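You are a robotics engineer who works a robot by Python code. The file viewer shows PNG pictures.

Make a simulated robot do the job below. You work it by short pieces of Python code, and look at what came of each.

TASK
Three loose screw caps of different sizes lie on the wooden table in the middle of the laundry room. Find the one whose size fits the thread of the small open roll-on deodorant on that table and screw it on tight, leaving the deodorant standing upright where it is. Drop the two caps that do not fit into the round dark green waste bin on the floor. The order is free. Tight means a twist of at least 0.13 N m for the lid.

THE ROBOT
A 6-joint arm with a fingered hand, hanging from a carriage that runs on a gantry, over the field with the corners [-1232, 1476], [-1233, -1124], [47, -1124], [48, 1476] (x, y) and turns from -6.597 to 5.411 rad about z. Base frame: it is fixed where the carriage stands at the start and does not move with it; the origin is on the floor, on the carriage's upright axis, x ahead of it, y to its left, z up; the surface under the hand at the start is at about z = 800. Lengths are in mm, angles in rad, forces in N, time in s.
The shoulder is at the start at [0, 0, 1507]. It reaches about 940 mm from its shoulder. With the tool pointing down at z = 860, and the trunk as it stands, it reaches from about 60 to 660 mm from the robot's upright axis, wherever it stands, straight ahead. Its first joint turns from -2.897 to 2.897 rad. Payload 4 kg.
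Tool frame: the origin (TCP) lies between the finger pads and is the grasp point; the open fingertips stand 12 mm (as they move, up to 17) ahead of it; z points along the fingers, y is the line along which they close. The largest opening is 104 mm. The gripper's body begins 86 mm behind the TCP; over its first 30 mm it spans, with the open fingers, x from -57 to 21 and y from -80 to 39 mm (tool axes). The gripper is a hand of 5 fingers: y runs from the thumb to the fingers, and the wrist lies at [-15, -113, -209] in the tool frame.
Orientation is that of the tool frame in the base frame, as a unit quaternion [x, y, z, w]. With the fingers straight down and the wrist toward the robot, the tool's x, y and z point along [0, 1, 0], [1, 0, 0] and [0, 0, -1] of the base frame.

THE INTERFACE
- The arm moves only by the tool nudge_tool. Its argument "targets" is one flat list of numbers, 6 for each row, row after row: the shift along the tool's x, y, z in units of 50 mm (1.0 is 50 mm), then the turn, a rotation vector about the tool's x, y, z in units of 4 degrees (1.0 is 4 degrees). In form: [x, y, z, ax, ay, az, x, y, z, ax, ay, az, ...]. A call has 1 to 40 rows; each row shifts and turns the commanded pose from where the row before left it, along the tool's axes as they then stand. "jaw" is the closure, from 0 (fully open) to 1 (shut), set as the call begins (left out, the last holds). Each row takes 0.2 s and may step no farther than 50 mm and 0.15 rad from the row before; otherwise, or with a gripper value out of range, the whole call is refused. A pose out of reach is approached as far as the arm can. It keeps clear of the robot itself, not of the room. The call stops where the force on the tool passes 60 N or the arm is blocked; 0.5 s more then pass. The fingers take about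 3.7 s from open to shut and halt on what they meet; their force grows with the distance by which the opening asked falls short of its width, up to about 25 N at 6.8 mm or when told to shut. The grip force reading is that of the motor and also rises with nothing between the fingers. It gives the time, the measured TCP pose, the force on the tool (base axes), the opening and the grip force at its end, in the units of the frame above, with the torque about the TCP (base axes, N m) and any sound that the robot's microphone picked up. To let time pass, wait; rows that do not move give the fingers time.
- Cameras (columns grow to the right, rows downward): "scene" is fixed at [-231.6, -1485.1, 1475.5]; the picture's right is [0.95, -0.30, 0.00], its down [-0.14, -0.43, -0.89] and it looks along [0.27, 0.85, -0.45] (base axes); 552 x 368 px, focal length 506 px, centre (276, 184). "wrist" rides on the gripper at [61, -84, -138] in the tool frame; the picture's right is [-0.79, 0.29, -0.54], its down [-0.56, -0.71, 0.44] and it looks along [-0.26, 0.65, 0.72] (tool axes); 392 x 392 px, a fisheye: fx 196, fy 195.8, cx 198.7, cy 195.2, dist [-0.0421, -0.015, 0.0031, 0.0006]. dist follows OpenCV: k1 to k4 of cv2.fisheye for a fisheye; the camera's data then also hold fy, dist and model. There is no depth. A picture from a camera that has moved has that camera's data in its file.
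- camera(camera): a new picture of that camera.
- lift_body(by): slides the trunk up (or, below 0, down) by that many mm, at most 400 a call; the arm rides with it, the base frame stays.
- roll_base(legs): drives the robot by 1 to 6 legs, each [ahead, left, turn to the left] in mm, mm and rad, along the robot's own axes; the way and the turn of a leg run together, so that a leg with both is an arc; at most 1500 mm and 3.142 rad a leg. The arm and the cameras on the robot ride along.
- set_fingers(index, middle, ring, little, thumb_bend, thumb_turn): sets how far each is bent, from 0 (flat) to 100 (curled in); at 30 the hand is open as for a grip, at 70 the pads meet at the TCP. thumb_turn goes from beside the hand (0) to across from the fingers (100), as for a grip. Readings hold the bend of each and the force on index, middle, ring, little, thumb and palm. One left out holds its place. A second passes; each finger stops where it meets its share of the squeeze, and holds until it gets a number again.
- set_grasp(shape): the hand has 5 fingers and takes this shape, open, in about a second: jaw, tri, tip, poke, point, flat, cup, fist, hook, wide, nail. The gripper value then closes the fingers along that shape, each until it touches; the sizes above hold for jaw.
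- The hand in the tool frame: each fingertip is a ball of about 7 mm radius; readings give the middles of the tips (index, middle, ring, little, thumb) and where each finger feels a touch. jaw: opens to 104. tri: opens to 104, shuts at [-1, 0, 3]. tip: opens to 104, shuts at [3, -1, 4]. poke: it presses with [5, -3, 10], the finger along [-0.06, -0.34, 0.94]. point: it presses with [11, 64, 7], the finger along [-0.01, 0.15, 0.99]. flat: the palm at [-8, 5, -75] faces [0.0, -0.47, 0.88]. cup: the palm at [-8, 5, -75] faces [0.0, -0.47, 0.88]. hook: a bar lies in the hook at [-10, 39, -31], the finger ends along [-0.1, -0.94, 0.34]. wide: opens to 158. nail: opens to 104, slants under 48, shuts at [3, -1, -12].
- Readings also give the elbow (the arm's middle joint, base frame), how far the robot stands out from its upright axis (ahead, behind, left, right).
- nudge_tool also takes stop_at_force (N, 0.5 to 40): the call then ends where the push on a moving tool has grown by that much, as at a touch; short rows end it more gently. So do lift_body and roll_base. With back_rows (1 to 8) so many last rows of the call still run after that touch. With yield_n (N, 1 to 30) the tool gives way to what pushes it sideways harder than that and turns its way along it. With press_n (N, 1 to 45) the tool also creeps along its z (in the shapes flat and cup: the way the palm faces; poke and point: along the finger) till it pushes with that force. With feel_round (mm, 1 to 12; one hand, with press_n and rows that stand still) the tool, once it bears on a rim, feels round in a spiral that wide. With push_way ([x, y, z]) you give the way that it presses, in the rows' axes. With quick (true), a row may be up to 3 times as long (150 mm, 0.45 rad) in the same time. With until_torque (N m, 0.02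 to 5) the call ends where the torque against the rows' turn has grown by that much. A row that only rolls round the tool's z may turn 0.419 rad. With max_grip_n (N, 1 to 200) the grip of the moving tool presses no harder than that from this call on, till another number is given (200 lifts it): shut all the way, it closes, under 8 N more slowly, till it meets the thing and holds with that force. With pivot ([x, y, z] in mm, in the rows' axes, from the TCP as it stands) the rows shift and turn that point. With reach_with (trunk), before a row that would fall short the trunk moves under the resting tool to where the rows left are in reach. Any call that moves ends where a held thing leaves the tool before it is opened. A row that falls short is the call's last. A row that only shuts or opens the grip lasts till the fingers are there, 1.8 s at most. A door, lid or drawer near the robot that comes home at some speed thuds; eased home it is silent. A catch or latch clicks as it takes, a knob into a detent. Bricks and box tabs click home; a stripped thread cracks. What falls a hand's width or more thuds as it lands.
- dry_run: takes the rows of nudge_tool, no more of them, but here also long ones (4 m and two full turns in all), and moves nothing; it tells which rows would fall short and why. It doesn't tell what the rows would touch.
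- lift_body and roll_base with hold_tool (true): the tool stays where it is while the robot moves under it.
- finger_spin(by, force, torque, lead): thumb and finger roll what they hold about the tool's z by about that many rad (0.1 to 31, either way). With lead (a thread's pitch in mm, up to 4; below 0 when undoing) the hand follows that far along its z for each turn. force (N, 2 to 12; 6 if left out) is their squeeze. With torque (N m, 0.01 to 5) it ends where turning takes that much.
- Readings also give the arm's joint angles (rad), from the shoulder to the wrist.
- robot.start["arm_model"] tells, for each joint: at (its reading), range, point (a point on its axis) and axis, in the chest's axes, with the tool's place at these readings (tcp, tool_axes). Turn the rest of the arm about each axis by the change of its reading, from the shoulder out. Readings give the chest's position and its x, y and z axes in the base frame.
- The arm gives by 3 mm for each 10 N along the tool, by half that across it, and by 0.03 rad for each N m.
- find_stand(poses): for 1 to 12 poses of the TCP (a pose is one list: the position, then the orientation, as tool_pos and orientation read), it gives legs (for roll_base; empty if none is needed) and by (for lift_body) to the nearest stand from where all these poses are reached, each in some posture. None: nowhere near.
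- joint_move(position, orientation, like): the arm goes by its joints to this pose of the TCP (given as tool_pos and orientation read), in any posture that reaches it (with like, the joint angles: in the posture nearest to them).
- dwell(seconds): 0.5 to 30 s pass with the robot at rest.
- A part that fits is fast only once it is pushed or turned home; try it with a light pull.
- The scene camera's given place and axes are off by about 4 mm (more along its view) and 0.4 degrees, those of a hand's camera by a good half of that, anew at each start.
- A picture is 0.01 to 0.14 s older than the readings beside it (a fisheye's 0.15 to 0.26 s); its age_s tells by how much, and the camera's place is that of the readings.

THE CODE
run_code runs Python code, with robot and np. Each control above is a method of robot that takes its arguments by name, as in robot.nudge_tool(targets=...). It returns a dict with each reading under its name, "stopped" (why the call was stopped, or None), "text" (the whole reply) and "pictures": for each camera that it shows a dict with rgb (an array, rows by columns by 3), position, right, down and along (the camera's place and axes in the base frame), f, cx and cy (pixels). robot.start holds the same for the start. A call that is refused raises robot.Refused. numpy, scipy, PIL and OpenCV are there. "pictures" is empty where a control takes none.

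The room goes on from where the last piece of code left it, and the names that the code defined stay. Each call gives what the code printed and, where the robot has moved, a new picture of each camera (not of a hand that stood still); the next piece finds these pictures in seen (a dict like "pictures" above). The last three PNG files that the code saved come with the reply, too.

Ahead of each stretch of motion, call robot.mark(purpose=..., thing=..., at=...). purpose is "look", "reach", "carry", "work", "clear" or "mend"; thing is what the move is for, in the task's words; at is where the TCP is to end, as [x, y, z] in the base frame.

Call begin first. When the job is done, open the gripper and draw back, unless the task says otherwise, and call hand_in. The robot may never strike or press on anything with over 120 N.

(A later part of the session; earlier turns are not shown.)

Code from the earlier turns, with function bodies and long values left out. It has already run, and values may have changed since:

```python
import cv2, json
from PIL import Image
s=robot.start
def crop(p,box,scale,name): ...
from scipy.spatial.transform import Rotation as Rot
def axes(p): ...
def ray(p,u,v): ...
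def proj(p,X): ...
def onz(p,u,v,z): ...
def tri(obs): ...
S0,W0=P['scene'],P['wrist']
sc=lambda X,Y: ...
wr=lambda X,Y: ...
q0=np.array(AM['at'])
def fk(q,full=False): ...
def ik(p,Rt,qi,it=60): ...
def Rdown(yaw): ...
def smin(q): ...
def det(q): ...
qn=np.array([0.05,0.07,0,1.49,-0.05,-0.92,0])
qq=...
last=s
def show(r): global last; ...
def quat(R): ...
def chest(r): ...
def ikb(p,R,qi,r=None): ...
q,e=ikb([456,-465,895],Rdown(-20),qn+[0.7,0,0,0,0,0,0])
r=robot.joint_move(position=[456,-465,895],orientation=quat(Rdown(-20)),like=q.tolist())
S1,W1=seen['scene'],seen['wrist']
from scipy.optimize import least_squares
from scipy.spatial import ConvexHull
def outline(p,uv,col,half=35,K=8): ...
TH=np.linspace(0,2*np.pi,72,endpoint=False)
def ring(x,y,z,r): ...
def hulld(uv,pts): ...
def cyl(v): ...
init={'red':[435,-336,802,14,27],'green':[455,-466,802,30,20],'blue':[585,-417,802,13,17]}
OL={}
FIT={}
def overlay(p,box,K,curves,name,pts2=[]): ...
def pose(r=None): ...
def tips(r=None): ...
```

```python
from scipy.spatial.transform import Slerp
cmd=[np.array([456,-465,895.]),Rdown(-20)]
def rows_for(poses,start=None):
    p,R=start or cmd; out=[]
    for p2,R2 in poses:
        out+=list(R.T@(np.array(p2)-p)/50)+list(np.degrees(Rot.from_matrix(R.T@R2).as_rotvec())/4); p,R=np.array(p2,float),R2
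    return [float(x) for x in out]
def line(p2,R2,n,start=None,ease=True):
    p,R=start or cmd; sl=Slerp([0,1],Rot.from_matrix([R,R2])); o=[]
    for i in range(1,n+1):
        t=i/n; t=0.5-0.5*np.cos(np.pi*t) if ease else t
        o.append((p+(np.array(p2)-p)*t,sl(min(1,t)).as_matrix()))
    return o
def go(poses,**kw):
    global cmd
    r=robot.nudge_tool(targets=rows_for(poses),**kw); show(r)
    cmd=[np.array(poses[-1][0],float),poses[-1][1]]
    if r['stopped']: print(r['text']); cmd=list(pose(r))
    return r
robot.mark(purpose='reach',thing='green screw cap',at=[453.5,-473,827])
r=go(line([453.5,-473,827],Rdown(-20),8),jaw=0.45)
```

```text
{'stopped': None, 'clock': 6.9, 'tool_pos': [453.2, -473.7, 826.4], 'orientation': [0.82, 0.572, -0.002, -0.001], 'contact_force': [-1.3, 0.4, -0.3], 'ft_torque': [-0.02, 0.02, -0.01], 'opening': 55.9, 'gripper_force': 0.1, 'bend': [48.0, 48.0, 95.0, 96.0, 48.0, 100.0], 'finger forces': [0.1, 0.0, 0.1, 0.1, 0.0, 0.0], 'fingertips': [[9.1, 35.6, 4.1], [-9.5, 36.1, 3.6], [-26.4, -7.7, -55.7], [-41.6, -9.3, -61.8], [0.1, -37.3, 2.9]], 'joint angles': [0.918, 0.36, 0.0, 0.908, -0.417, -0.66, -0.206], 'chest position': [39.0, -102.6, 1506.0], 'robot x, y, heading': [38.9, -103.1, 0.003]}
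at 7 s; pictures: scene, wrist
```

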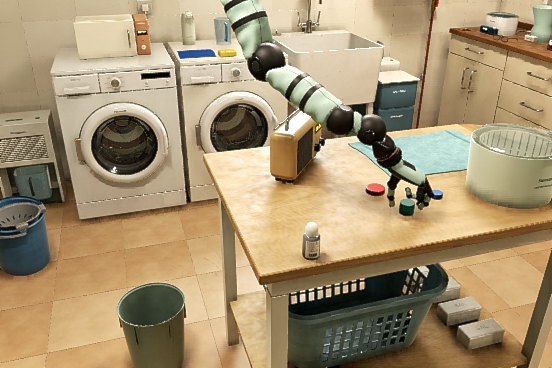

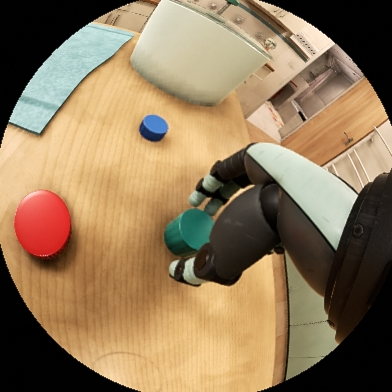

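```python
S2,W2=seen['scene'],seen['wrist']; r2=last
for p in (S1,S2):
    ol=outline(p,(405,208),'green')
    o=least_squares(lambda w:hulld(proj(p,cyl([w[0],w[1],800,30,18.7])),ol),[459,-462],loss='soft_l1',f_scale=0.3); print(o.x,np.std(o.fun))
ol=outline(W2,(185,232),'green',45)
o=least_squares(lambda w:hulld(proj(W2,cyl([w[0],w[1],800,30,19.3])),ol),[459,-472],loss='cauchy',f_scale=0.3); print(o.x,np.std(o.fun))
olb=outline(W2,(153,127),'blue',45)
ob=least_squares(lambda w:hulld(proj(W2,cyl([w[0],w[1],800,w[2],w[3]])),olb),[583,-422,14,16],loss='cauchy',f_scale=0.3); print(ob.x,np.std(ob.fun))
overlay(W2,(140,160,270,300),7,[cyl([*o.x,800,30,19.3]),tips()],'a.png',[ol])
crop(S2,(365,145,455,230),10,'b.png'); print(tips())
```

```text
[ 459.83 -461.99] 0.10820340791550617
[ 463.6  -464.21] 0.17399626955978933
[ 459.51 -473.98] 11.700477319662573
[ 584.9  -422.75   14.81   16.45] 0.10684486902393112
[[ 489.73 -477.46  822.14]
 [ 483.78 -495.09  822.68]
 [ 437.1  -495.78  882.19]
 [ 430.38 -509.49  888.32]
 [ 418.22 -460.73  823.65]]
at 7 s; pictures: a.png, b.png
```

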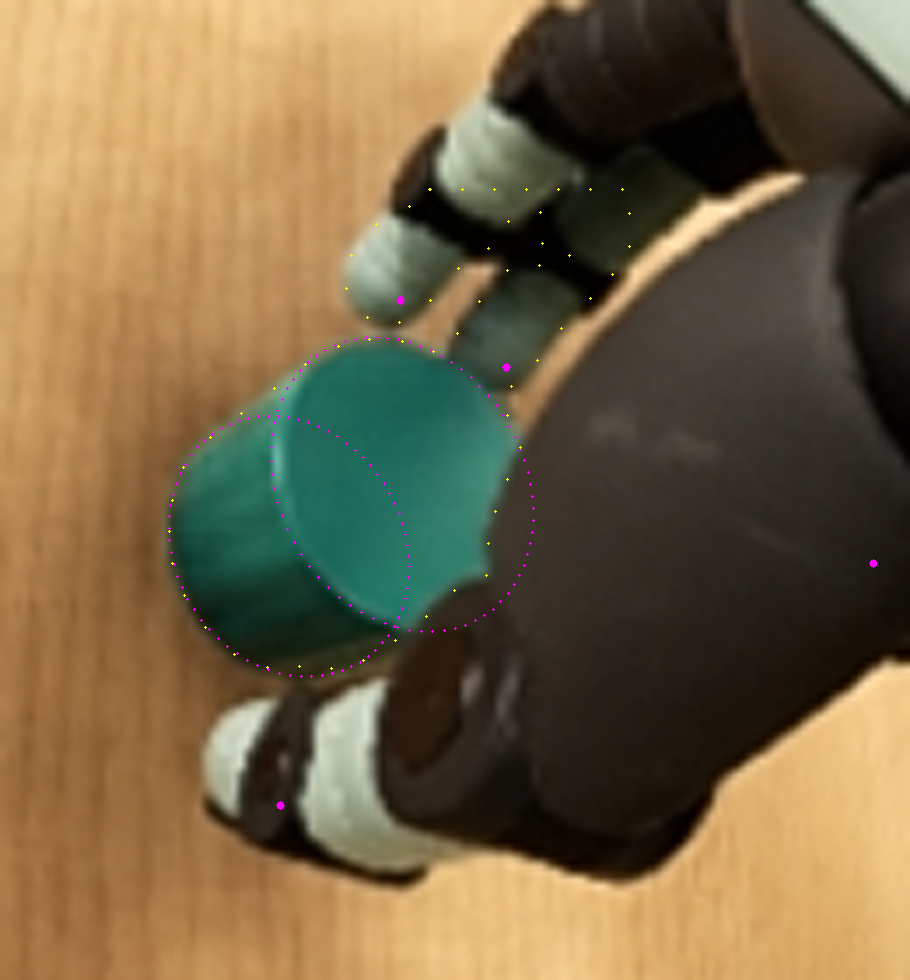

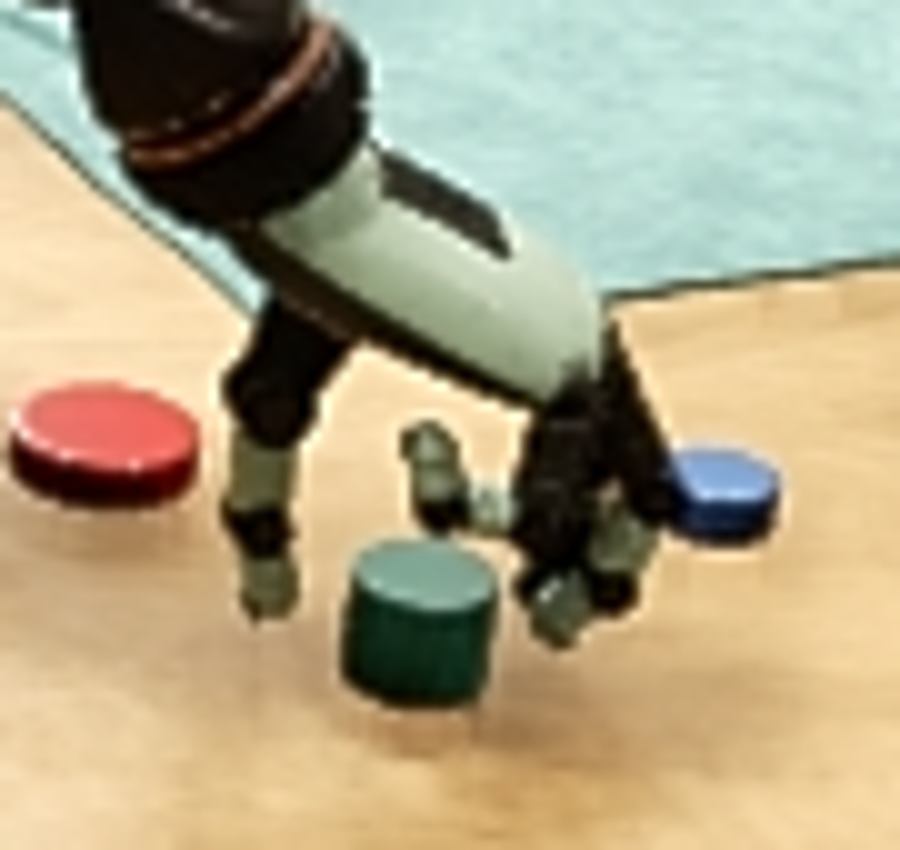

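```python
r=robot.camera(camera='wrist'); print(r['text'])
W=r['pictures']['wrist']; overlay(W,(150,190,240,300),9,[tips(r if 'fingertips' in r else None)],'a.png')
overlay(S2,(375,170,440,225),14,[tips()+[2.5,4,5],cyl([463.6,-464.2,800,30,18.7])],'b.png')
```

```text
taken
at 7 s; pictures: a.png, b.png
```

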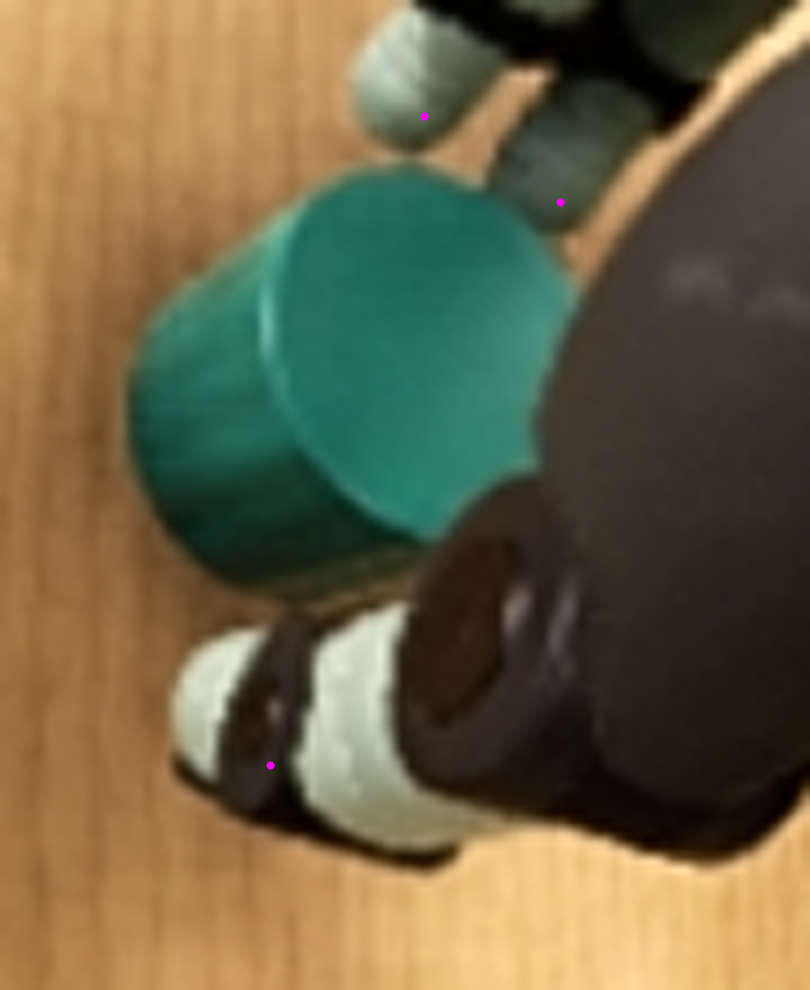

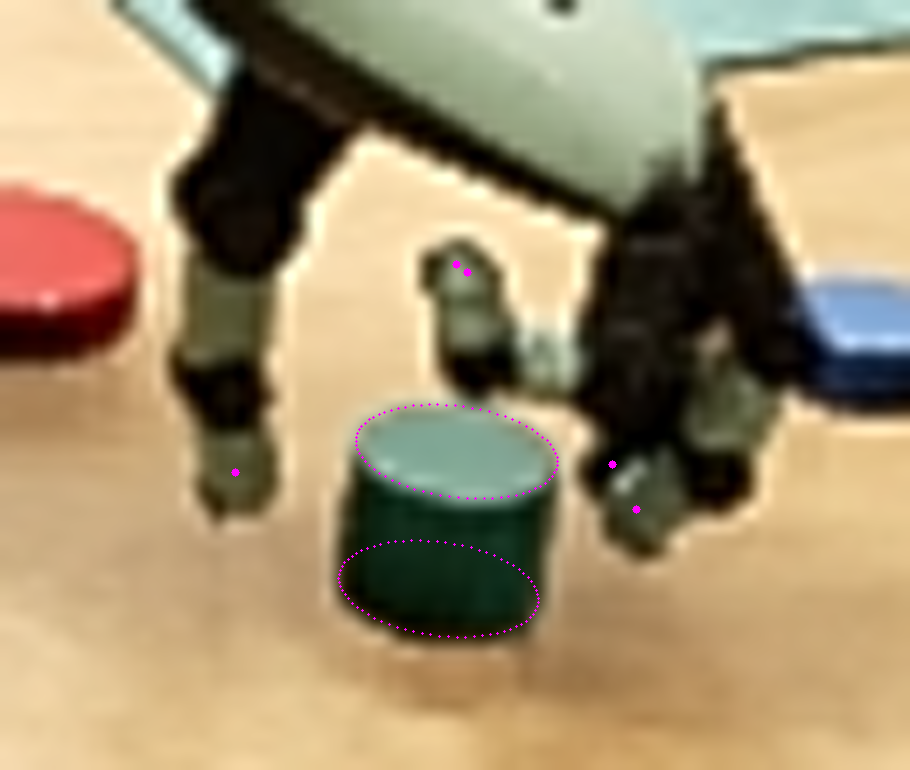

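```python
robot.mark(purpose='reach',thing='green screw cap',at=[457.5,-474.5,822])
g=([457.5,-474.5,822],Rdown(-20))
r=go([g]*4,jaw=1.0); print(r['text'])
```

```text
{'stopped': None, 'clock': 8.1, 'tool_pos': [456.8, -475.7, 822.6], 'orientation': [0.82, 0.572, -0.002, 0.0], 'contact_force': [0.6, 0.4, 0.5], 'ft_torque': [-0.01, -0.01, -0.01], 'opening': 31.1, 'gripper_force': 17.6, 'bend': [59.0, 59.0, 95.0, 96.0, 55.0, 100.0], 'finger forces': [1.4, 1.0, 0.0, 0.0, 2.2, 0.0], 'fingertips': [[6.7, 19.9, 4.8], [-9.6, 20.2, 3.8], [-26.4, -7.7, -55.7], [-41.6, -9.3, -61.8], [0.0, -28.1, 3.1]], 'joint angles': [0.911, 0.379, 0.0, 0.862, -0.403, -0.635, -0.218], 'chest position': [39.1, -102.7, 1506.0], 'robot x, y, heading': [38.9, -103.1, 0.003]}
clock: 8.1
tool_pos: [456.8, -475.7, 822.6]
orientation: [0.82, 0.572, -0.002, 0.0]
contact_force: [0.6, 0.4, 0.5]
mean force: [-0.13, -0.14, -0.16]
ft_torque: [-0.01, -0.01, -0.01]
opening: 31.1
gripper_force: 17.6
shape: tri
bend: [59.0, 59.0, 95.0, 96.0, 55.0, 100.0]
finger forces: [1.4, 1.0, 0.0, 0.0, 2.2, 0.0]
fingertips: [[6.7, 19.9, 4.8], [-9.6, 20.2, 3.8], [-26.4, -7.7, -55.7], [-41.6, -9.3, -61.8], [0.0, -28.1, 3.1]]
touch: [[5.3, 15.0, 5.3], [-7.4, 15.8, 4.1], -, -, [-1.4, -21.9, 3.1]]
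joint angles: [0.911, 0.379, 0.0, 0.862, -0.403, -0.635, -0.218]
elbow: [145.4, -238.3, 1171.4]
joints allow a turn about the tool's z of: [1.222, -0.349]
trunk travel left (down, up): [-537.0, 61.0]
robot x, y, heading: [38.9, -103.1, 0.003]
stands out: [473.0, 99.0, 99.0, 438.0]
chest position: [39.1, -102.7, 1506.0]
chest axes: [[1.0, 0.0, 0.0], [0.0, 1.0, 0.0], [0.0, 0.0, 1.0]]
at 8 s; pictures: scene, wrist
```

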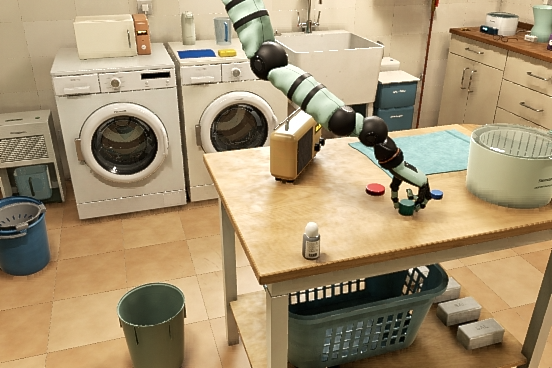

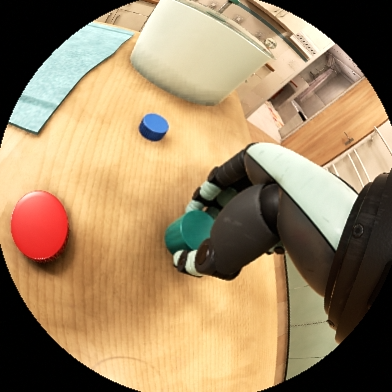

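```python
S3,W3=seen['scene'],seen['wrist']; r3=last
def circ(t):
    t=np.array([x for x in t if x is not None and not isinstance(x,str)],float)[:,:2]
    A=np.c_[2*t,np.ones(len(t))]; b=(t**2).sum(1); x=np.linalg.lstsq(A,b,rcond=None)[0]; return x[:2],np.sqrt(x[2]+x[0]**2+x[1]**2)
print(r3['touch']); c,rad=circ(r3['touch']); print(c,rad)
p,R=pose(); cb=p+R@[*c,0]; print(cb)
overlay(W3,(150,190,240,300),9,[tips(),cyl([cb[0],cb[1],800,30,19.3])],'a.png')
crop(S3,(375,170,440,225),14,'b.png')
for z in (940,925,905,890,880,872):
    q,e=ikb([141,-583,z],Rdown(-78),qn+[1.36,0,0,0,0,0,0]); out=[]
    for sg in (1,-1):
        qq=q.copy();a=0
        while abs(a)<360:
            q2,e=ikb([141,-583,z],Rdown(-78+a+2*sg),qq)
            if e>1e-3 or np.abs(q2-qq).max()>0.5 or q2[3]<0.45 or abs(q2[4])>1.42: break
            qq=q2;a+=2*sg
        out.append((a-78,round(smin(qq),3),qq))
    print(z,out)
```

```text
[[5.3, 15.0, 5.3], [-7.4, 15.8, 4.1], None, None, [-1.4, -21.9, 3.1]]
[-2.19 -2.7 ] 19.21796259070083
[ 453.51 -476.82  822.61]
940 [(-24, np.float64(0.337), array([ 1.76,  0.4 ,  0.  ,  1.22, -1.41, -0.93,  0.08])), (-128, np.float64(0.316), array([ 0.99,  0.29,  0.  ,  1.39,  1.4 , -0.95, -0.19]))]
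925 [(-16, np.float64(0.301), array([ 1.76,  0.46,  0.  ,  1.05, -1.41, -0.92, -0.09])), (-134, np.float64(0.337), array([ 0.98,  0.33,  0.  ,  1.28,  1.41, -0.93, -0.06]))]
905 [(8, np.float64(0.143), array([ 1.74,  0.72,  0.  ,  0.47, -1.35, -0.94, -0.65])), (-142, np.float64(0.321), array([ 0.97,  0.39,  0.  ,  1.1 ,  1.41, -0.92,  0.13]))]
890 [(4, np.float64(0.15), array([ 1.74,  0.67,  0.  ,  0.51, -1.29, -0.92, -0.65])), (-152, np.float64(0.259), array([ 0.96,  0.48,  0.  ,  0.88,  1.41, -0.92,  0.35]))]
880 [(2, np.float64(0.149), array([ 1.74,  0.66,  0.  ,  0.5 , -1.24, -0.9 , -0.67])), (-168, np.float64(0.151), array([ 0.97,  0.66,  0.  ,  0.49,  1.36, -0.96,  0.73]))]
872 [(2, np.float64(0.133), array([ 1.74,  0.67,  0.  ,  0.45, -1.19, -0.88, -0.73])), (-166, np.float64(0.153), array([ 0.97,  0.64,  0.  ,  0.5 ,  1.32, -0.95,  0.74]))]
at 8 s; pictures: a.png, b.png
```

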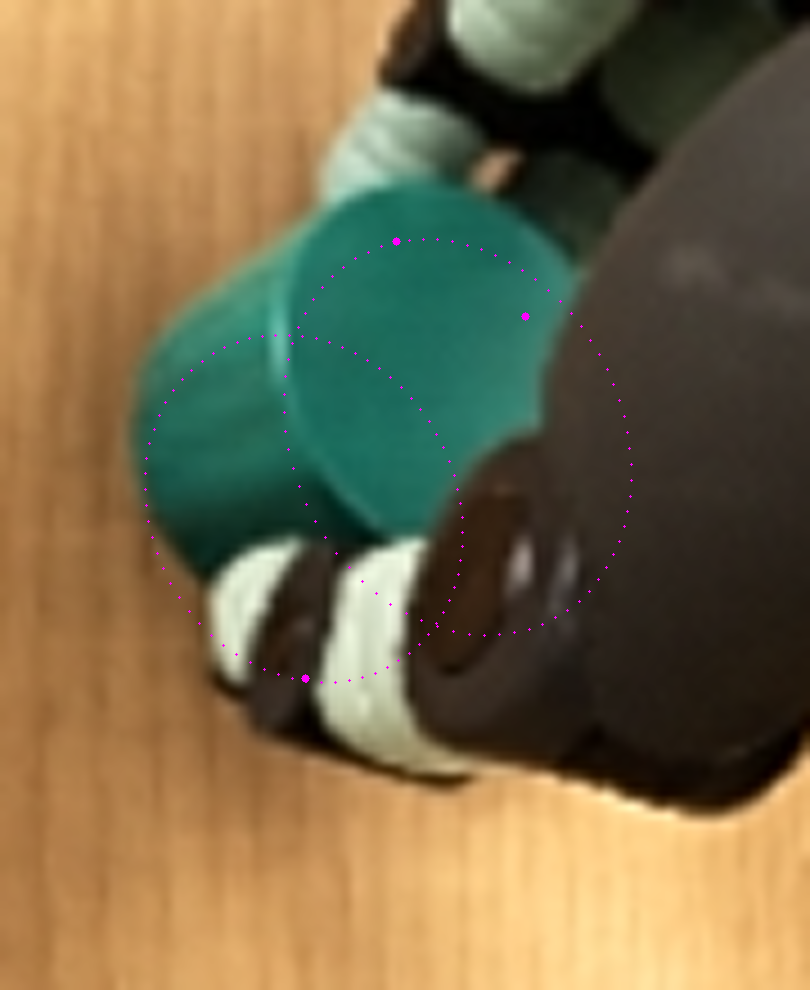

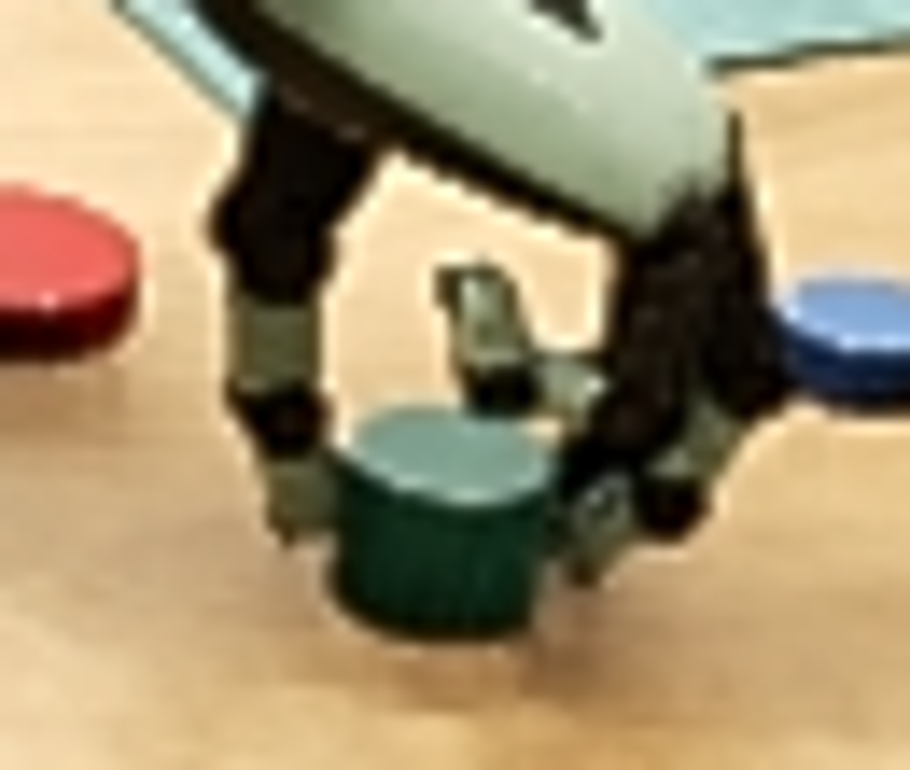

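```python
from math import comb
def bez(ctrl,R2,n,start=None,rot=(0,1)):
    p,R=start or cmd; C=np.array([p]+list(ctrl),float); m=len(C)-1
    T=np.linspace(0,1,400); B=sum(comb(m,i)*((1-T)**(m-i)*T**i)[:,None]*C[i] for i in range(m+1))
    L=np.r_[0,np.cumsum(np.linalg.norm(np.diff(B,axis=0),axis=1))]; L/=L[-1]
    w=np.ones(n); k=min(3,n//2)
    for i in range(k): w[i]=w[-1-i]=(i+1)/(k+1)
    ts=np.cumsum(w)/w.sum(); sl=Slerp([0,1],Rot.from_matrix([R,R2]))
    return [(np.array([np.interp(t,L,B[:,j]) for j in range(3)]),sl(float(np.clip((t-rot[0])/(rot[1]-rot[0]),0,1))).as_matrix()) for t in ts]
def check(poses,verbose=False):
    q=np.array(last['joint angles']); worst=0;sm=9
    for p,R in poses:
        q2,e=ikb(p,R,q); worst=max(worst,e); sm=min(sm,smin(q2))
        if verbose: print(np.array(p),q2,round(e,4),round(smin(q2),3))
        q=q2
    t=robot.dry_run(targets=rows_for(poses))['text']; print('ik',round(worst,4),round(sm,3),q,t)
    return worst<1e-3 and 'fall short' not in t.split('\n')[0].replace('no row would fall short','')
path=bez([[450,-478,900],[330,-530,945],[144,-582,932]],Rdown(-28),13)
if check(path):
    robot.mark(purpose='carry',thing='green screw cap',at=[144,-582,932])
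    r=go(path); print(r['text'])
```

```text
ik 0.0001 0.309 [ 1.75  0.36  0.    1.26 -1.32 -0.94  0.07] every row is in reach
fingertips at the last pose, as now bent (base frame): [[165.0, -585.0, 927.0], [158.0, -601.0, 928.0], [126.0, -602.0, 988.0], [115.0, -615.0, 994.0], [119.0, -569.0, 929.0]]
{'stopped': None, 'clock': 11.1, 'tool_pos': [143.4, -582.9, 931.2], 'orientation': [0.857, 0.516, 0.002, -0.001], 'contact_force': [0.1, 0.5, 0.2], 'ft_torque': [0.01, -0.02, 0.02], 'opening': 27.1, 'gripper_force': 24.9, 'bend': [60.0, 59.0, 100.0, 100.0, 57.0, 100.0], 'finger forces': [13.0, 13.0, 0.0, 0.1, 23.4, 0.0], 'fingertips': [[7.1, 20.8, 3.9], [-10.2, 22.5, 3.7], [-26.7, -4.7, -65.9], [-43.1, -7.6, -70.1], [1.0, -23.5, 2.8]], 'joint angles': [1.751, 0.354, 0.0, 1.258, -1.321, -0.935, 0.073], 'chest position': [39.1, -102.7, 1506.0], 'robot x, y, heading': [38.9, -103.1, 0.003]}
clock: 11.1
tool_pos: [143.4, -582.9, 931.2]
orientation: [0.857, 0.516, 0.002, -0.001]
contact_force: [0.1, 0.5, 0.2]
ft_torque: [0.01, -0.02, 0.02]
opening: 27.1
gripper_force: 24.9
shape: tri
bend: [60.0, 59.0, 100.0, 100.0, 57.0, 100.0]
finger forces: [13.0, 13.0, 0.0, 0.1, 23.4, 0.0]
fingertips: [[7.1, 20.8, 3.9], [-10.2, 22.5, 3.7], [-26.7, -4.7, -65.9], [-43.1, -7.6, -70.1], [1.0, -23.5, 2.8]]
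touch: [[6.5, 16.5, 4.1], [-6.8, 17.7, 3.4], -, -, [0.3, -18.8, 2.8]]
joint angles: [1.751, 0.354, 0.0, 1.258, -1.321, -0.935, 0.073]
elbow: [11.9, -266.9, 1167.2]
joints allow a turn about the tool's z of: [1.745, -0.175]
trunk travel left (down, up): [-537.0, 61.0]
robot x, y, heading: [38.9, -103.1, 0.003]
stands out: [310.0, 124.0, 94.0, 544.0]
chest position: [39.1, -102.7, 1506.0]
chest axes: [[1.0, 0.0, 0.0], [0.0, 1.0, -0.0001], [0.0, 0.0001, 1.0]]
at 11 s; pictures: scene, wrist
```

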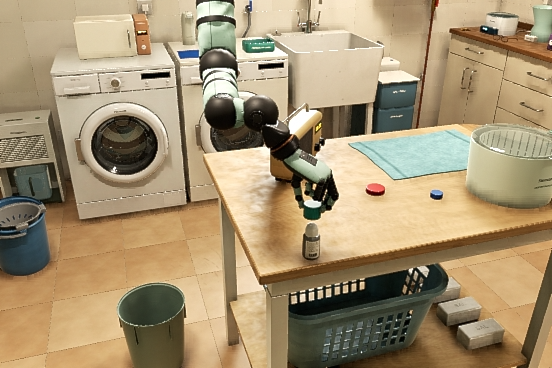

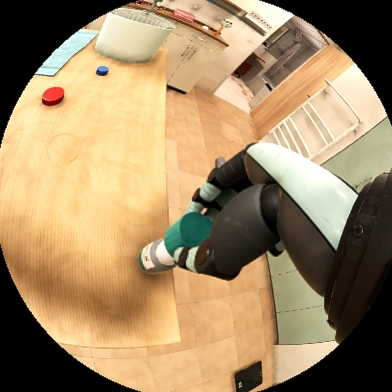

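```python
S4,W4=seen['scene'],seen['wrist']; r4=last
print(circ(r4['touch']))
crop(W4,(130,195,225,285),11,'a.png')
crop(S4,(285,185,345,265),13,'b.png')
```

```text
(array([-1.72, -0.25]), np.float64(18.657669381431056))
at 11 s; pictures: a.png, b.png
```

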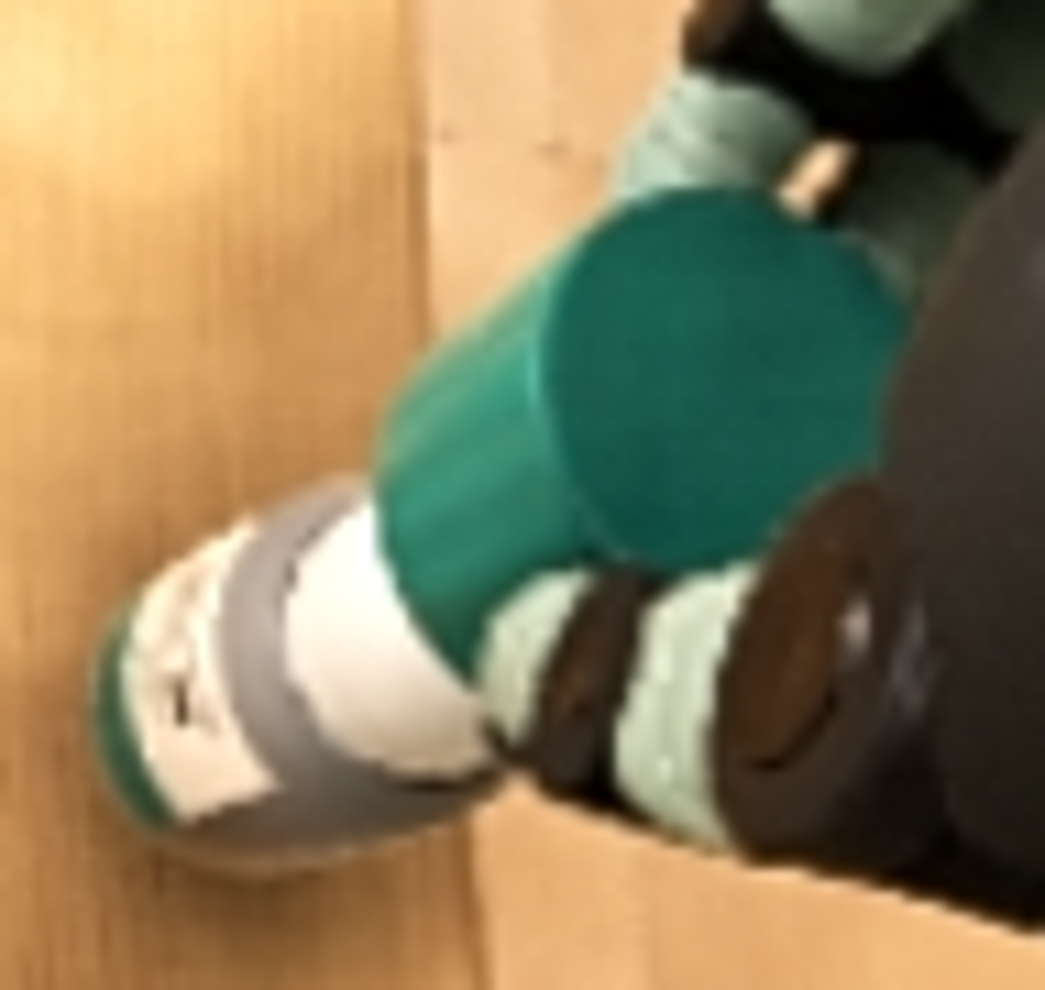

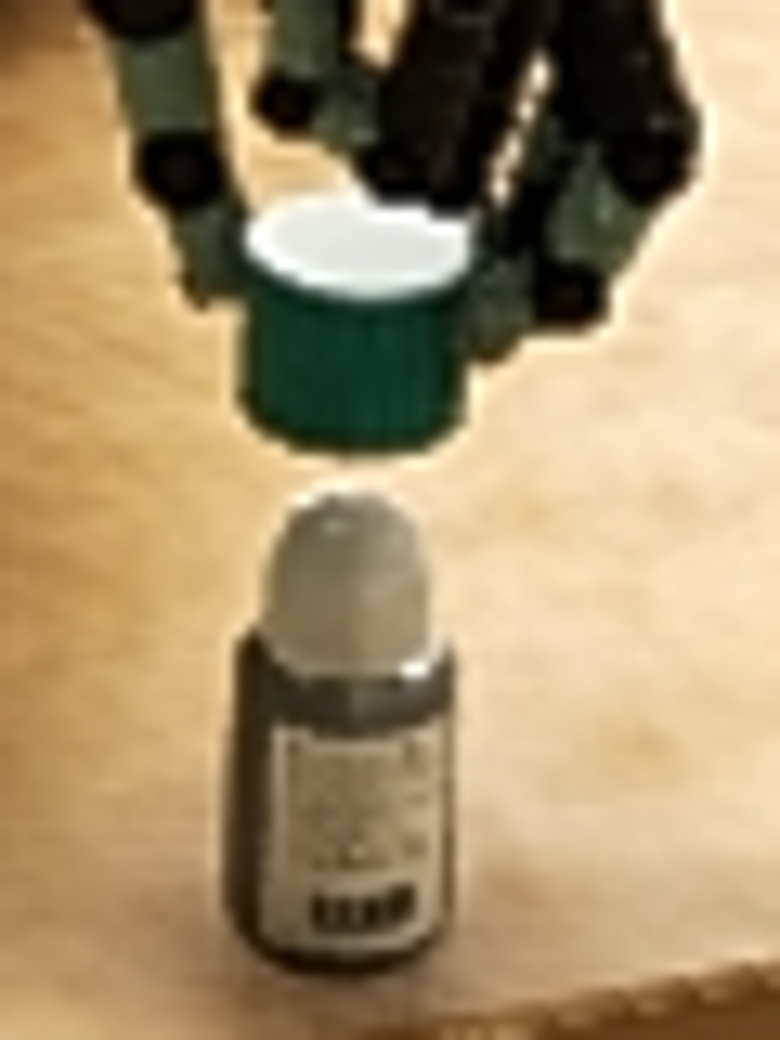

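```python
from scipy.ndimage import map_coordinates, gaussian_filter
def refine(p,pts,rad=0.9):
    im=p['rgb'].astype(float); gx=np.stack([gaussian_filter(im[...,c],0.7,order=(0,1)) for c in range(3)]); gy=np.stack([gaussian_filter(im[...,c],0.7,order=(1,0)) for c in range(3)])
    sm=lambda g,U:np.stack([map_coordinates(g[c],[U[:,1]-.5,U[:,0]-.5],order=3) for c in range(3)],1)
    out=[]
    for u in pts:
        a,b=sm(gx,u[None])[0],sm(gy,u[None])[0]; n=np.linalg.eigh(np.array([[a@a,a@b],[a@b,b@b]]))[1][:,1]
        t=np.linspace(-rad,rad,37); U=u+t[:,None]*n; m=((sm(gx,U)*n[0]+sm(gy,U)*n[1])**2).sum(1); i=m.argmax()
        out.append(U[i] if 0<i<36 else u)
    return np.array(out)
def pk(p,box,K,l): return refine(p,np.array(l,float)/K+box)
w4=lambda l:pk(W4,[130,195],11,l); s4=lambda l:pk(S4,[285,185],13,l)
CAM={'S':S0,'W0':W0,'W1':W1,'W2':W2,'W4':W4}
OBS=[('W4','heldtop',w4([(552,330),(549,380),(556,440),(577,500),(610,548),(575,262),(610,218),(660,192),(710,186),(760,196),(810,222),(860,262),(900,312)])),
('W4','held',w4([(560,255),(500,303),(440,352),(405,390),(382,440),(376,490),(384,550),(405,605),(435,650),(465,682)])),
('S','heldtop',s4([(246,240),(262,268),(300,287),(360,298),(420,290),(460,268),(472,245)])),
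('S','held',s4([(243,330),(240,385),(258,420),(300,443),(355,452),(410,447),(450,428),(466,395)])),
('S','neck',s4([(266,590),(431,590),(431,625),(350,492),(300,510),(398,512)])),
('S','neckbase',s4([(345,678),(290,664),(370,678)])),
('S','body',s4([(236,660),(230,750),(225,850),(225,900),(455,670),(457,750),(459,850),(457,910),(255,948),(300,968),(345,973),(400,965),(440,943)])),
('W4','neckbase',w4([(303,565),(286,620),(295,680),(325,735),(375,768)])),
('W4','neck',w4([(365,505),(335,525),(430,778),(480,770)])),
('W4','body',w4([(360,478),(320,484),(270,505),(200,545),(140,590),(105,635),(92,700),(105,770),(145,830),(260,876),(330,862),(420,830),(490,790)])),
('S','g1',OL['green'][0][1][::4]),('W0','g1',OL['green'][1][1][::4]),('W1','g1',OL['green'][2][1][::3]),
('S','blue',OL['blue'][0][1][::4]),('W0','blue',OL['blue'][1][1][::4]),('W1','blue',OL['blue'][2][1][::3]),('W2','blue',olb[::3]),('W4','blue',outline(W4,(102,70),'blue',20)[::4]),
('S','red',OL['red'][0][1][::4]),('W0','red',OL['red'][1][1][::4]),('W4','red',outline(W4,(53,95),'red',25)[::4]),
('W2','g2',pk(W2,[150,190],9,[(540,235),(470,180),(400,165),(330,183),(260,235),(190,283),(145,335),(128,410),(140,490),(180,555)])),('S','g2',outline(S2,(405,208),'green')[::4])]
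PAR={'sp':([0,0,0],[4,4,7]),'sr':([0,0,0],[.4]*3),'wp':([0,0,0],[2.5,2.5,4]),'wr':([0,0,0],[.27]*3),'tz':([800],[5]),
'g1':([453,-472],None),'g2':([457,-474],None),'gs':([30,19.2],None),'blue':([583,-422,14,16],None),'red':([432,-343,11,27],None),
'held':([141,-583,928,0,0,11],None),'deo':([141,-583],None),'body':([18.5,20.5,19,58],[2,2,2,6]),'neck':([14.5,16,13,29],[2,4,2,4])}
for k in ('W0','W1','W2','W4'): PAR[k]=([0]*6,[.4]*3+[.1]*3)
def adj(p,V,key=None):
    A=axes(p); U,_,Vt=np.linalg.svd(A); A=U@Vt; w=p.get('model')=='fisheye'
    dp=np.array(V['wp' if w else 'sp']); dr=np.array(V['wr' if w else 'sr'])
    if key in V: dp=dp+V[key][:3]; dr=dr+V[key][3:]
    B=A@Rot.from_rotvec(np.radians(dr)).as_matrix(); q=dict(p); q.update(position=p['position']+A@dp,right=B[:,0],down=B[:,1],along=B[:,2]); return q
def sphere(c,r): return np.vstack([ring(c[0],c[1],c[2]+r*np.sin(a),r*np.cos(a))[::2] for a in np.linspace(0,1.5,10)])
def heldrings(h,gs):
    Rm=Rot.from_rotvec(np.radians([h[3],h[4],0])).as_matrix()
    return [ring(0,0,z,gs[1])@Rm.T+h[:3] for z in (h[5],h[5]-gs[0])]
def shape(n,V):
    tz=V['tz'][0]; d=V['deo']; b=V['body']; k=V['neck']
    if n in('g1','g2'): return cyl([*V[n],tz,*V['gs']])
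    if n in('blue','red'): return cyl([*V[n][:2],tz,*V[n][2:]])
    if n.startswith('held'):
        t=heldrings(V[n.replace('top','')],V['gs']); return t[0] if n.endswith('top') else np.vstack(t)
    if n=='body': return np.vstack([ring(*d,tz,b[0]),ring(*d,tz+5,b[1]),ring(*d,tz+b[3]-2,b[2])])
    if n=='neckbase': return ring(*d,tz+b[3],k[0])
    if n=='neck': return np.vstack([ring(*d,tz+b[3],k[0]),ring(*d,tz+b[3]+k[1],k[0]),sphere([*d,tz+b[3]+k[3]-k[2]],k[2])])
p4,R4=pose(r4); TIE=[('held',p4+R4@[-1.5,-0.25,3.3])]
def solve():
    keys=list(PAR); ix=np.cumsum([0]+[len(PAR[k][0]) for k in keys])
    un=lambda x:{k:x[ix[i]:ix[i+1]] for i,k in enumerate(keys)}
    def res(x,det=False):
        V=un(x); C={k:adj(p,V,k) for k,p in CAM.items()}
        o=[hulld(proj(C[c],shape(n,V)),u)/0.35 for c,n,u in OBS]
        if det: return [(c,n,round(float(np.sqrt((e**2).mean()))*.35,2)) for (c,n,u),e in zip(OBS,o)]
        o+=[(V[k]-PAR[k][0])/PAR[k][1] for k in keys if PAR[k][1] is not None]
        o+=[(V[k][:3]-x)/0.7 for k,x in TIE]
        return np.concatenate(o)
    o=least_squares(res,np.concatenate([PAR[k][0] for k in keys]).astype(float)+1e-3,loss='huber',f_scale=2,max_nfev=40)
    sd=un(np.sqrt(np.diag(np.linalg.pinv(o.jac.T@o.jac)))); V=un(o.x)
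    for k in keys: print(k,V[k],'+-',sd[k])
    print(res(o.x,True)); return V
V=solve()
cs=[shape(n,V) for n in ('held','body','neckbase')]
overlay(adj(W4,V,'W4'),(130,195,225,285),11,cs+[tips()],'a.png',[u for c,n,u in OBS if c=='W4'])
overlay(adj(S4,V),(285,185,345,265),13,cs+[shape('neck',V),tips()],'b.png',[u for c,n,u in OBS if c=='S'])
```

```text
sp [  8.15  -0.6  -12.94] +- [3.28 2.91 3.93]
sr [-0.3  -0.44  0.11] +- [0.13 0.16 0.13]
wp [2.35 3.73 2.26] +- [1.43 1.26 1.87]
wr [ 0.18 -0.12  0.03] +- [0.11 0.14 0.1 ]
tz [799.12] +- [2.42]
g1 [ 452.55 -474.93] +- [0.95 0.94]
g2 [ 456.97 -476.77] +- [0.92 0.93]
gs [30.55 19.14] +- [0.3  0.11]
blue [ 582.21 -425.71   14.54   16.21] +- [1.19 1.08 0.35 0.13]
red [ 432.3  -345.67   12.95   26.63] +- [1.05 0.97 0.57 0.24]
held [ 142.14 -583.71  927.91    0.83    2.55    6.95] +- [0.68 0.67 0.7  0.4  0.54 2.42]
deo [ 140.1 -588.4] +- [0.71 0.74]
body [19.46 21.08 19.51 59.65] +- [0.74 0.26 0.21 0.74]
neck [15.03 16.01 13.42 26.62] +- [0.2  4.   1.78 0.99]
W0 [ 0.28  0.06  0.03 -0.01  0.15 -0.1 ] +- [0.39 0.39 0.39 0.08 0.09 0.09]
W1 [ 0.04 -0.02 -0.04  0.01  0.01 -0.01] +- [0.35 0.35 0.37 0.08 0.08 0.09]
W2 [-0.11 -0.01  0.13 -0.02 -0.03 -0.04] +- [0.35 0.35 0.37 0.09 0.09 0.09]
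W4 [-0.15  0.07 -0.09  0.04 -0.14  0.15] +- [0.38 0.38 0.38 0.08 0.09 0.08]
[('W4', 'heldtop', 0.31), ('W4', 'held', 0.22), ('S', 'heldtop', 0.24), ('S', 'held', 0.24), ('S', 'neck', 0.28), ('S', 'neckbase', 0.36), ('S', 'body', 0.15), ('W4', 'neckbase', 0.25), ('W4', 'neck', 0.18), ('W4', 'body', 0.43), ('S', 'g1', 0.21), ('W0', 'g1', 0.2), ('W1', 'g1', 0.23), ('S', 'blue', 0.38), ('W0', 'blue', 0.23), ('W1', 'blue', 0.16), ('W2', 'blue', 0.19), ('W4', 'blue', 0.26), ('S', 'red', 0.43), ('W0', 'red', 0.14), ('W4', 'red', 0.18), ('W2', 'g2', 0.31), ('S', 'g2', 0.44)]
at 11 s; pictures: a.png, b.png
```

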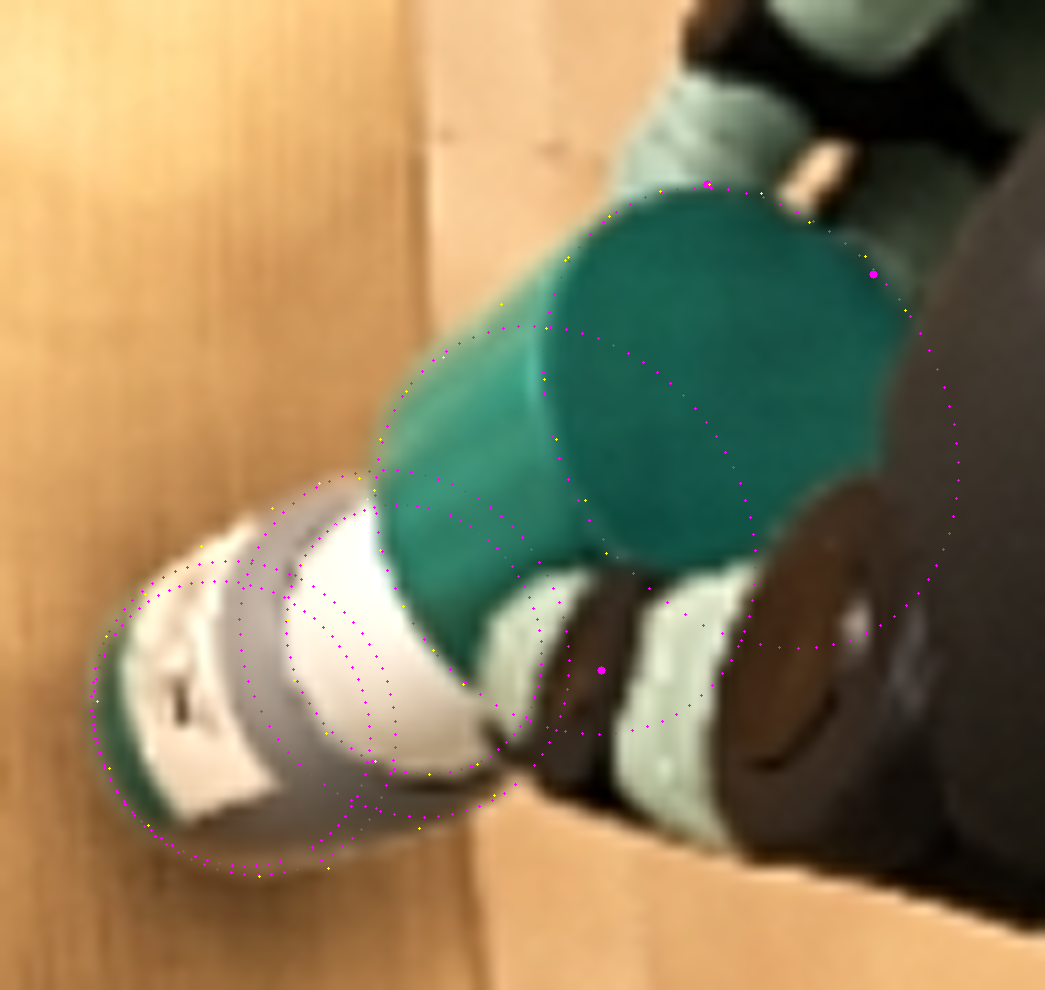

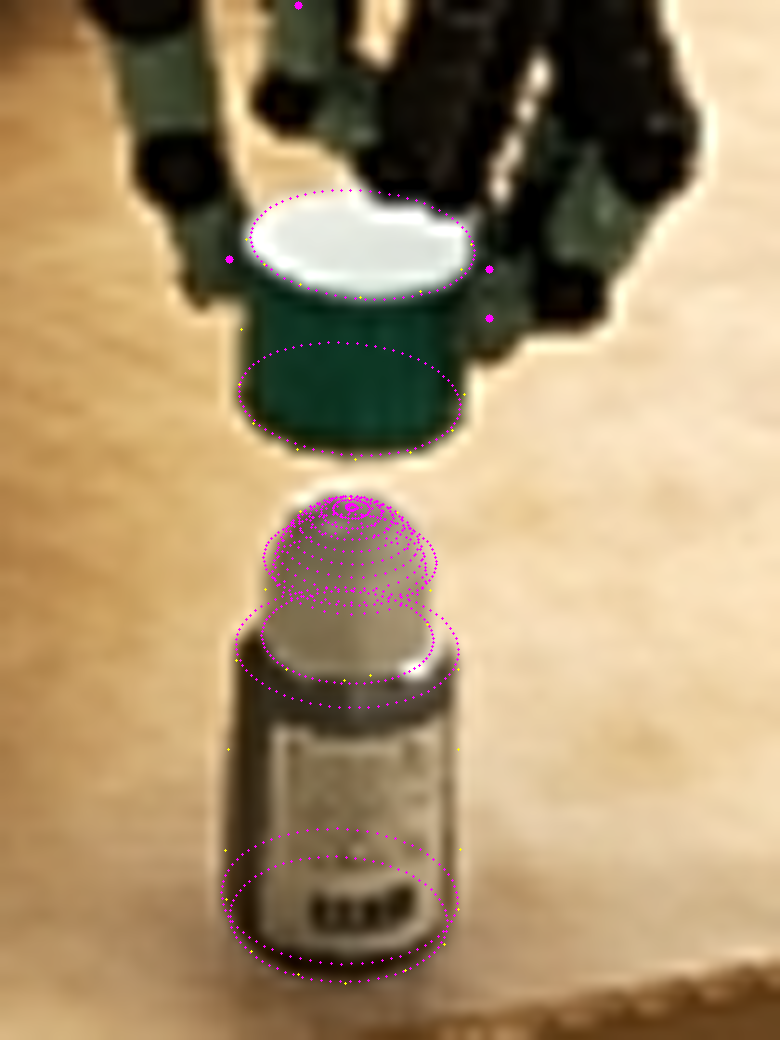

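```python
import inspect
EXTRA=[lambda V:np.array([(V['held'][2]+V['held'][5]-V['gs'][0]-(V['tz'][0]+109.0))/1.2])]
def solve(init=None):
    keys=list(PAR); ix=np.cumsum([0]+[len(PAR[k][0]) for k in keys])
    un=lambda x:{k:x[ix[i]:ix[i+1]] for i,k in enumerate(keys)}
    def res(x,det=False):
        V=un(x); C={k:adj(p,V,k) for k,p in CAM.items()}
        o=[hulld(proj(C[c],shape(n,V)),u)/0.35 for c,n,u in OBS]
        if det: return [(c,n,round(float(np.sqrt((e**2).mean()))*.35,2)) for (c,n,u),e in zip(OBS,o)]
        o+=[(V[k]-PAR[k][0])/PAR[k][1] for k in keys if PAR[k][1] is not None]
        o+=[(V[k][:3]-x)/0.7 for k,x in TIE]+[f(V) for f in EXTRA]
        return np.concatenate(o)
    x0=np.concatenate([(init[k] if init and k in init else PAR[k][0]) for k in keys]).astype(float)+1e-3
    o=least_squares(res,x0,loss='huber',f_scale=2,max_nfev=40)
    sd=un(np.sqrt(np.diag(np.linalg.pinv(o.jac.T@o.jac)))); V=un(o.x)
    for k in keys:
        if k[0]!='W': print(k,V[k],'+-',sd[k])
    print(res(o.x,True)); return V
V=solve(V)
print('bottom centre',heldrings(V['held'],V['gs'])[1].mean(0))
```

```text
sp [  8.22  -1.44 -13.58] +- [3.27 2.9  3.9 ]
sr [-0.35 -0.44  0.14] +- [0.13 0.16 0.13]
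wp [2.23 3.72 2.66] +- [1.43 1.26 1.87]
wr [ 0.17 -0.13  0.03] +- [0.11 0.14 0.1 ]
tz [798.54] +- [2.42]
g1 [ 452.78 -475.03] +- [0.95 0.94]
g2 [ 457.2  -476.88] +- [0.92 0.94]
gs [30.49 19.16] +- [0.3  0.11]
blue [ 582.5  -425.77   14.5    16.23] +- [1.19 1.08 0.35 0.13]
red [ 432.53 -345.71   12.96   26.63] +- [1.05 0.97 0.57 0.24]
held [ 142.16 -583.74  927.91    0.87    2.6     6.86] +- [0.68 0.67 0.7  0.4  0.54 2.42]
deo [ 140.15 -588.47] +- [0.71 0.74]
body [19.28 21.01 19.53 60.  ] +- [0.71 0.26 0.21 0.74]
neck [15.01 16.01 13.41 26.64] +- [0.2  4.   1.78 0.99]
[('W4', 'heldtop', 0.3), ('W4', 'held', 0.21), ('S', 'heldtop', 0.22), ('S', 'held', 0.27), ('S', 'neck', 0.28), ('S', 'neckbase', 0.36), ('S', 'body', 0.15), ('W4', 'neckbase', 0.24), ('W4', 'neck', 0.18), ('W4', 'body', 0.45), ('S', 'g1', 0.2), ('W0', 'g1', 0.19), ('W1', 'g1', 0.23), ('S', 'blue', 0.37), ('W0', 'blue', 0.23), ('W1', 'blue', 0.16), ('W2', 'blue', 0.19), ('W4', 'blue', 0.26), ('S', 'red', 0.43), ('W0', 'red', 0.14), ('W4', 'red', 0.17), ('W2', 'g2', 0.31), ('S', 'g2', 0.43)]
bottom centre [ 141.09 -583.38  904.31]
at 11 s; pictures: none, as the robot has not moved
```

```python
h=V['held']; ax_w=Rot.from_rotvec(np.radians([h[3],h[4],0])*0.85).apply([0,0,-1.])
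ax_t=R4.T@ax_w; cb_t=R4.T@(heldrings(h,V['gs'])[1].mean(0)-p4); print(ax_t,cb_t)
def align(a,b):
    v=np.cross(a,b); return Rot.from_rotvec(v/np.linalg.norm(v)*np.arcsin(np.linalg.norm(v))).as_matrix()
Rfix=align(ax_t,[0,0,1.])
def cappose(xyz,yaw):
    R=Rdown(yaw)@Rfix; return np.array(xyz)-R@cb_t,R
err=p4-cmd[0]; print(err)
tp,tR=cappose([*V['deo'],879],-8); tp=tp-err*0.7; print(tp)
path=line(tp,tR,7)
if check(path,True):
    robot.mark(purpose='carry',thing='green screw cap',at=tp.tolist())
    r=go(path); print(r['touch'],circ(r['touch']))
```

```text
[-0.01 -0.04  1.  ] [-1.63 -1.83 26.88]
[-0.6 -0.9 -0.8]
[ 141.49 -586.62  906.51]
[ 143.88 -582.23  930.74] [ 1.75  0.36  0.    1.24 -1.33 -0.93  0.06] 0.0 0.347
[ 143.53 -582.87  927.2 ] [ 1.76  0.39  0.    1.19 -1.34 -0.92  0.01] 0.0 0.34
[ 143.02 -583.8   922.09] [ 1.76  0.43  0.    1.1  -1.36 -0.9  -0.06] 0.0 0.318
[ 142.47 -584.82  916.42] [ 1.77  0.47  0.    0.99 -1.37 -0.89 -0.16] 0.0 0.287
[ 141.96 -585.75  911.31] [ 1.77  0.52  0.    0.89 -1.37 -0.88 -0.25] 0.0001 0.256
[ 141.62 -586.39  907.77] [ 1.77  0.55  0.    0.8  -1.37 -0.87 -0.32] 0.0 0.232
[ 141.49 -586.62  906.51] [ 1.77  0.56  0.    0.77 -1.36 -0.87 -0.35] 0.0 0.223
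ik 0.0001 0.223 [ 1.77  0.56  0.    0.77 -1.36 -0.87 -0.35] every row is in reach
fingertips at the last pose, as now bent (base frame): [[162.0, -583.0, 903.0], [162.0, -600.0, 904.0], [130.0, -613.0, 972.0], [126.0, -629.0, 976.0], [118.0, -583.0, 902.0]]
{'stopped': None, 'clock': 13.1, 'tool_pos': [141.8, -586.7, 907.7], 'orientation': [0.754, 0.656, 0.02, 0.011], 'contact_force': [-0.9, 0.0, 0.1], 'ft_torque': [-0.05, 0.04, -0.01], 'opening': 27.4, 'gripper_force': 24.8, 'bend': [60.0, 59.0, 100.0, 100.0, 57.0, 100.0], 'finger forces': [12.8, 13.8, 0.0, 0.0, 24.1, 0.0], 'fingertips': [[7.1, 20.8, 3.9], [-10.1, 23.6, 4.9], [-26.7, -4.7, -65.9], [-43.1, -7.6, -70.1], [0.1, -24.3, 2.6]], 'joint angles': [1.772, 0.565, 0.0, 0.768, -1.365, -0.867, -0.349], 'chest position': [39.1, -102.7, 1506.0], 'robot x, y, heading': [38.9, -103.1, 0.003]}
[[6.4, 16.3, 3.9], [-7.8, 18.2, 3.3], None, None, [0.3, -19.1, 3.0]] (array([-3.05, -0.3 ]), np.float64(19.098198248001623))
at 13 s; pictures: scene, wrist
```

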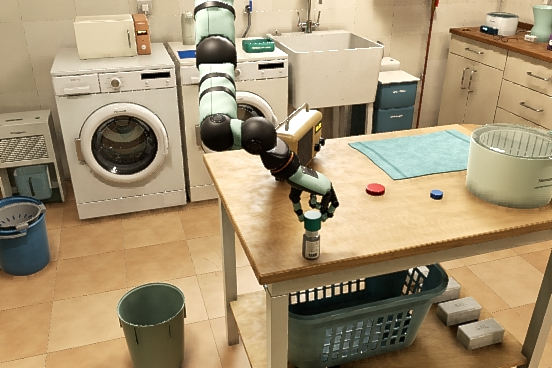

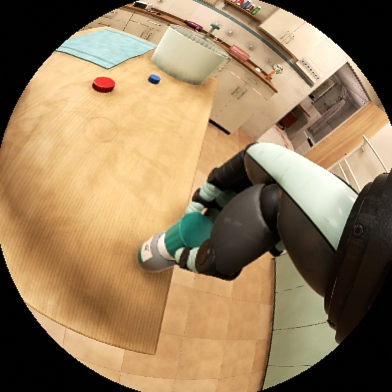

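```python
S5,W5=seen['scene'],seen['wrist']; r5=last
p5,R5=pose(); hr=[(x-p4)@R4@R5.T+p5 for x in heldrings(V['held'],V['gs'])]; print(hr[0].mean(0),hr[1].mean(0))
cs=hr+[shape(n,V) for n in ('body','neckbase')]
overlay(adj(W5,V),(130,195,225,285),11,cs,'a.png')
overlay(adj(S5,V),(285,185,345,265),13,cs,'b.png')
```

```text
[ 141.09 -587.93  911.23] [ 140.97 -587.8   880.74]
at 13 s; pictures: a.png, b.png
```

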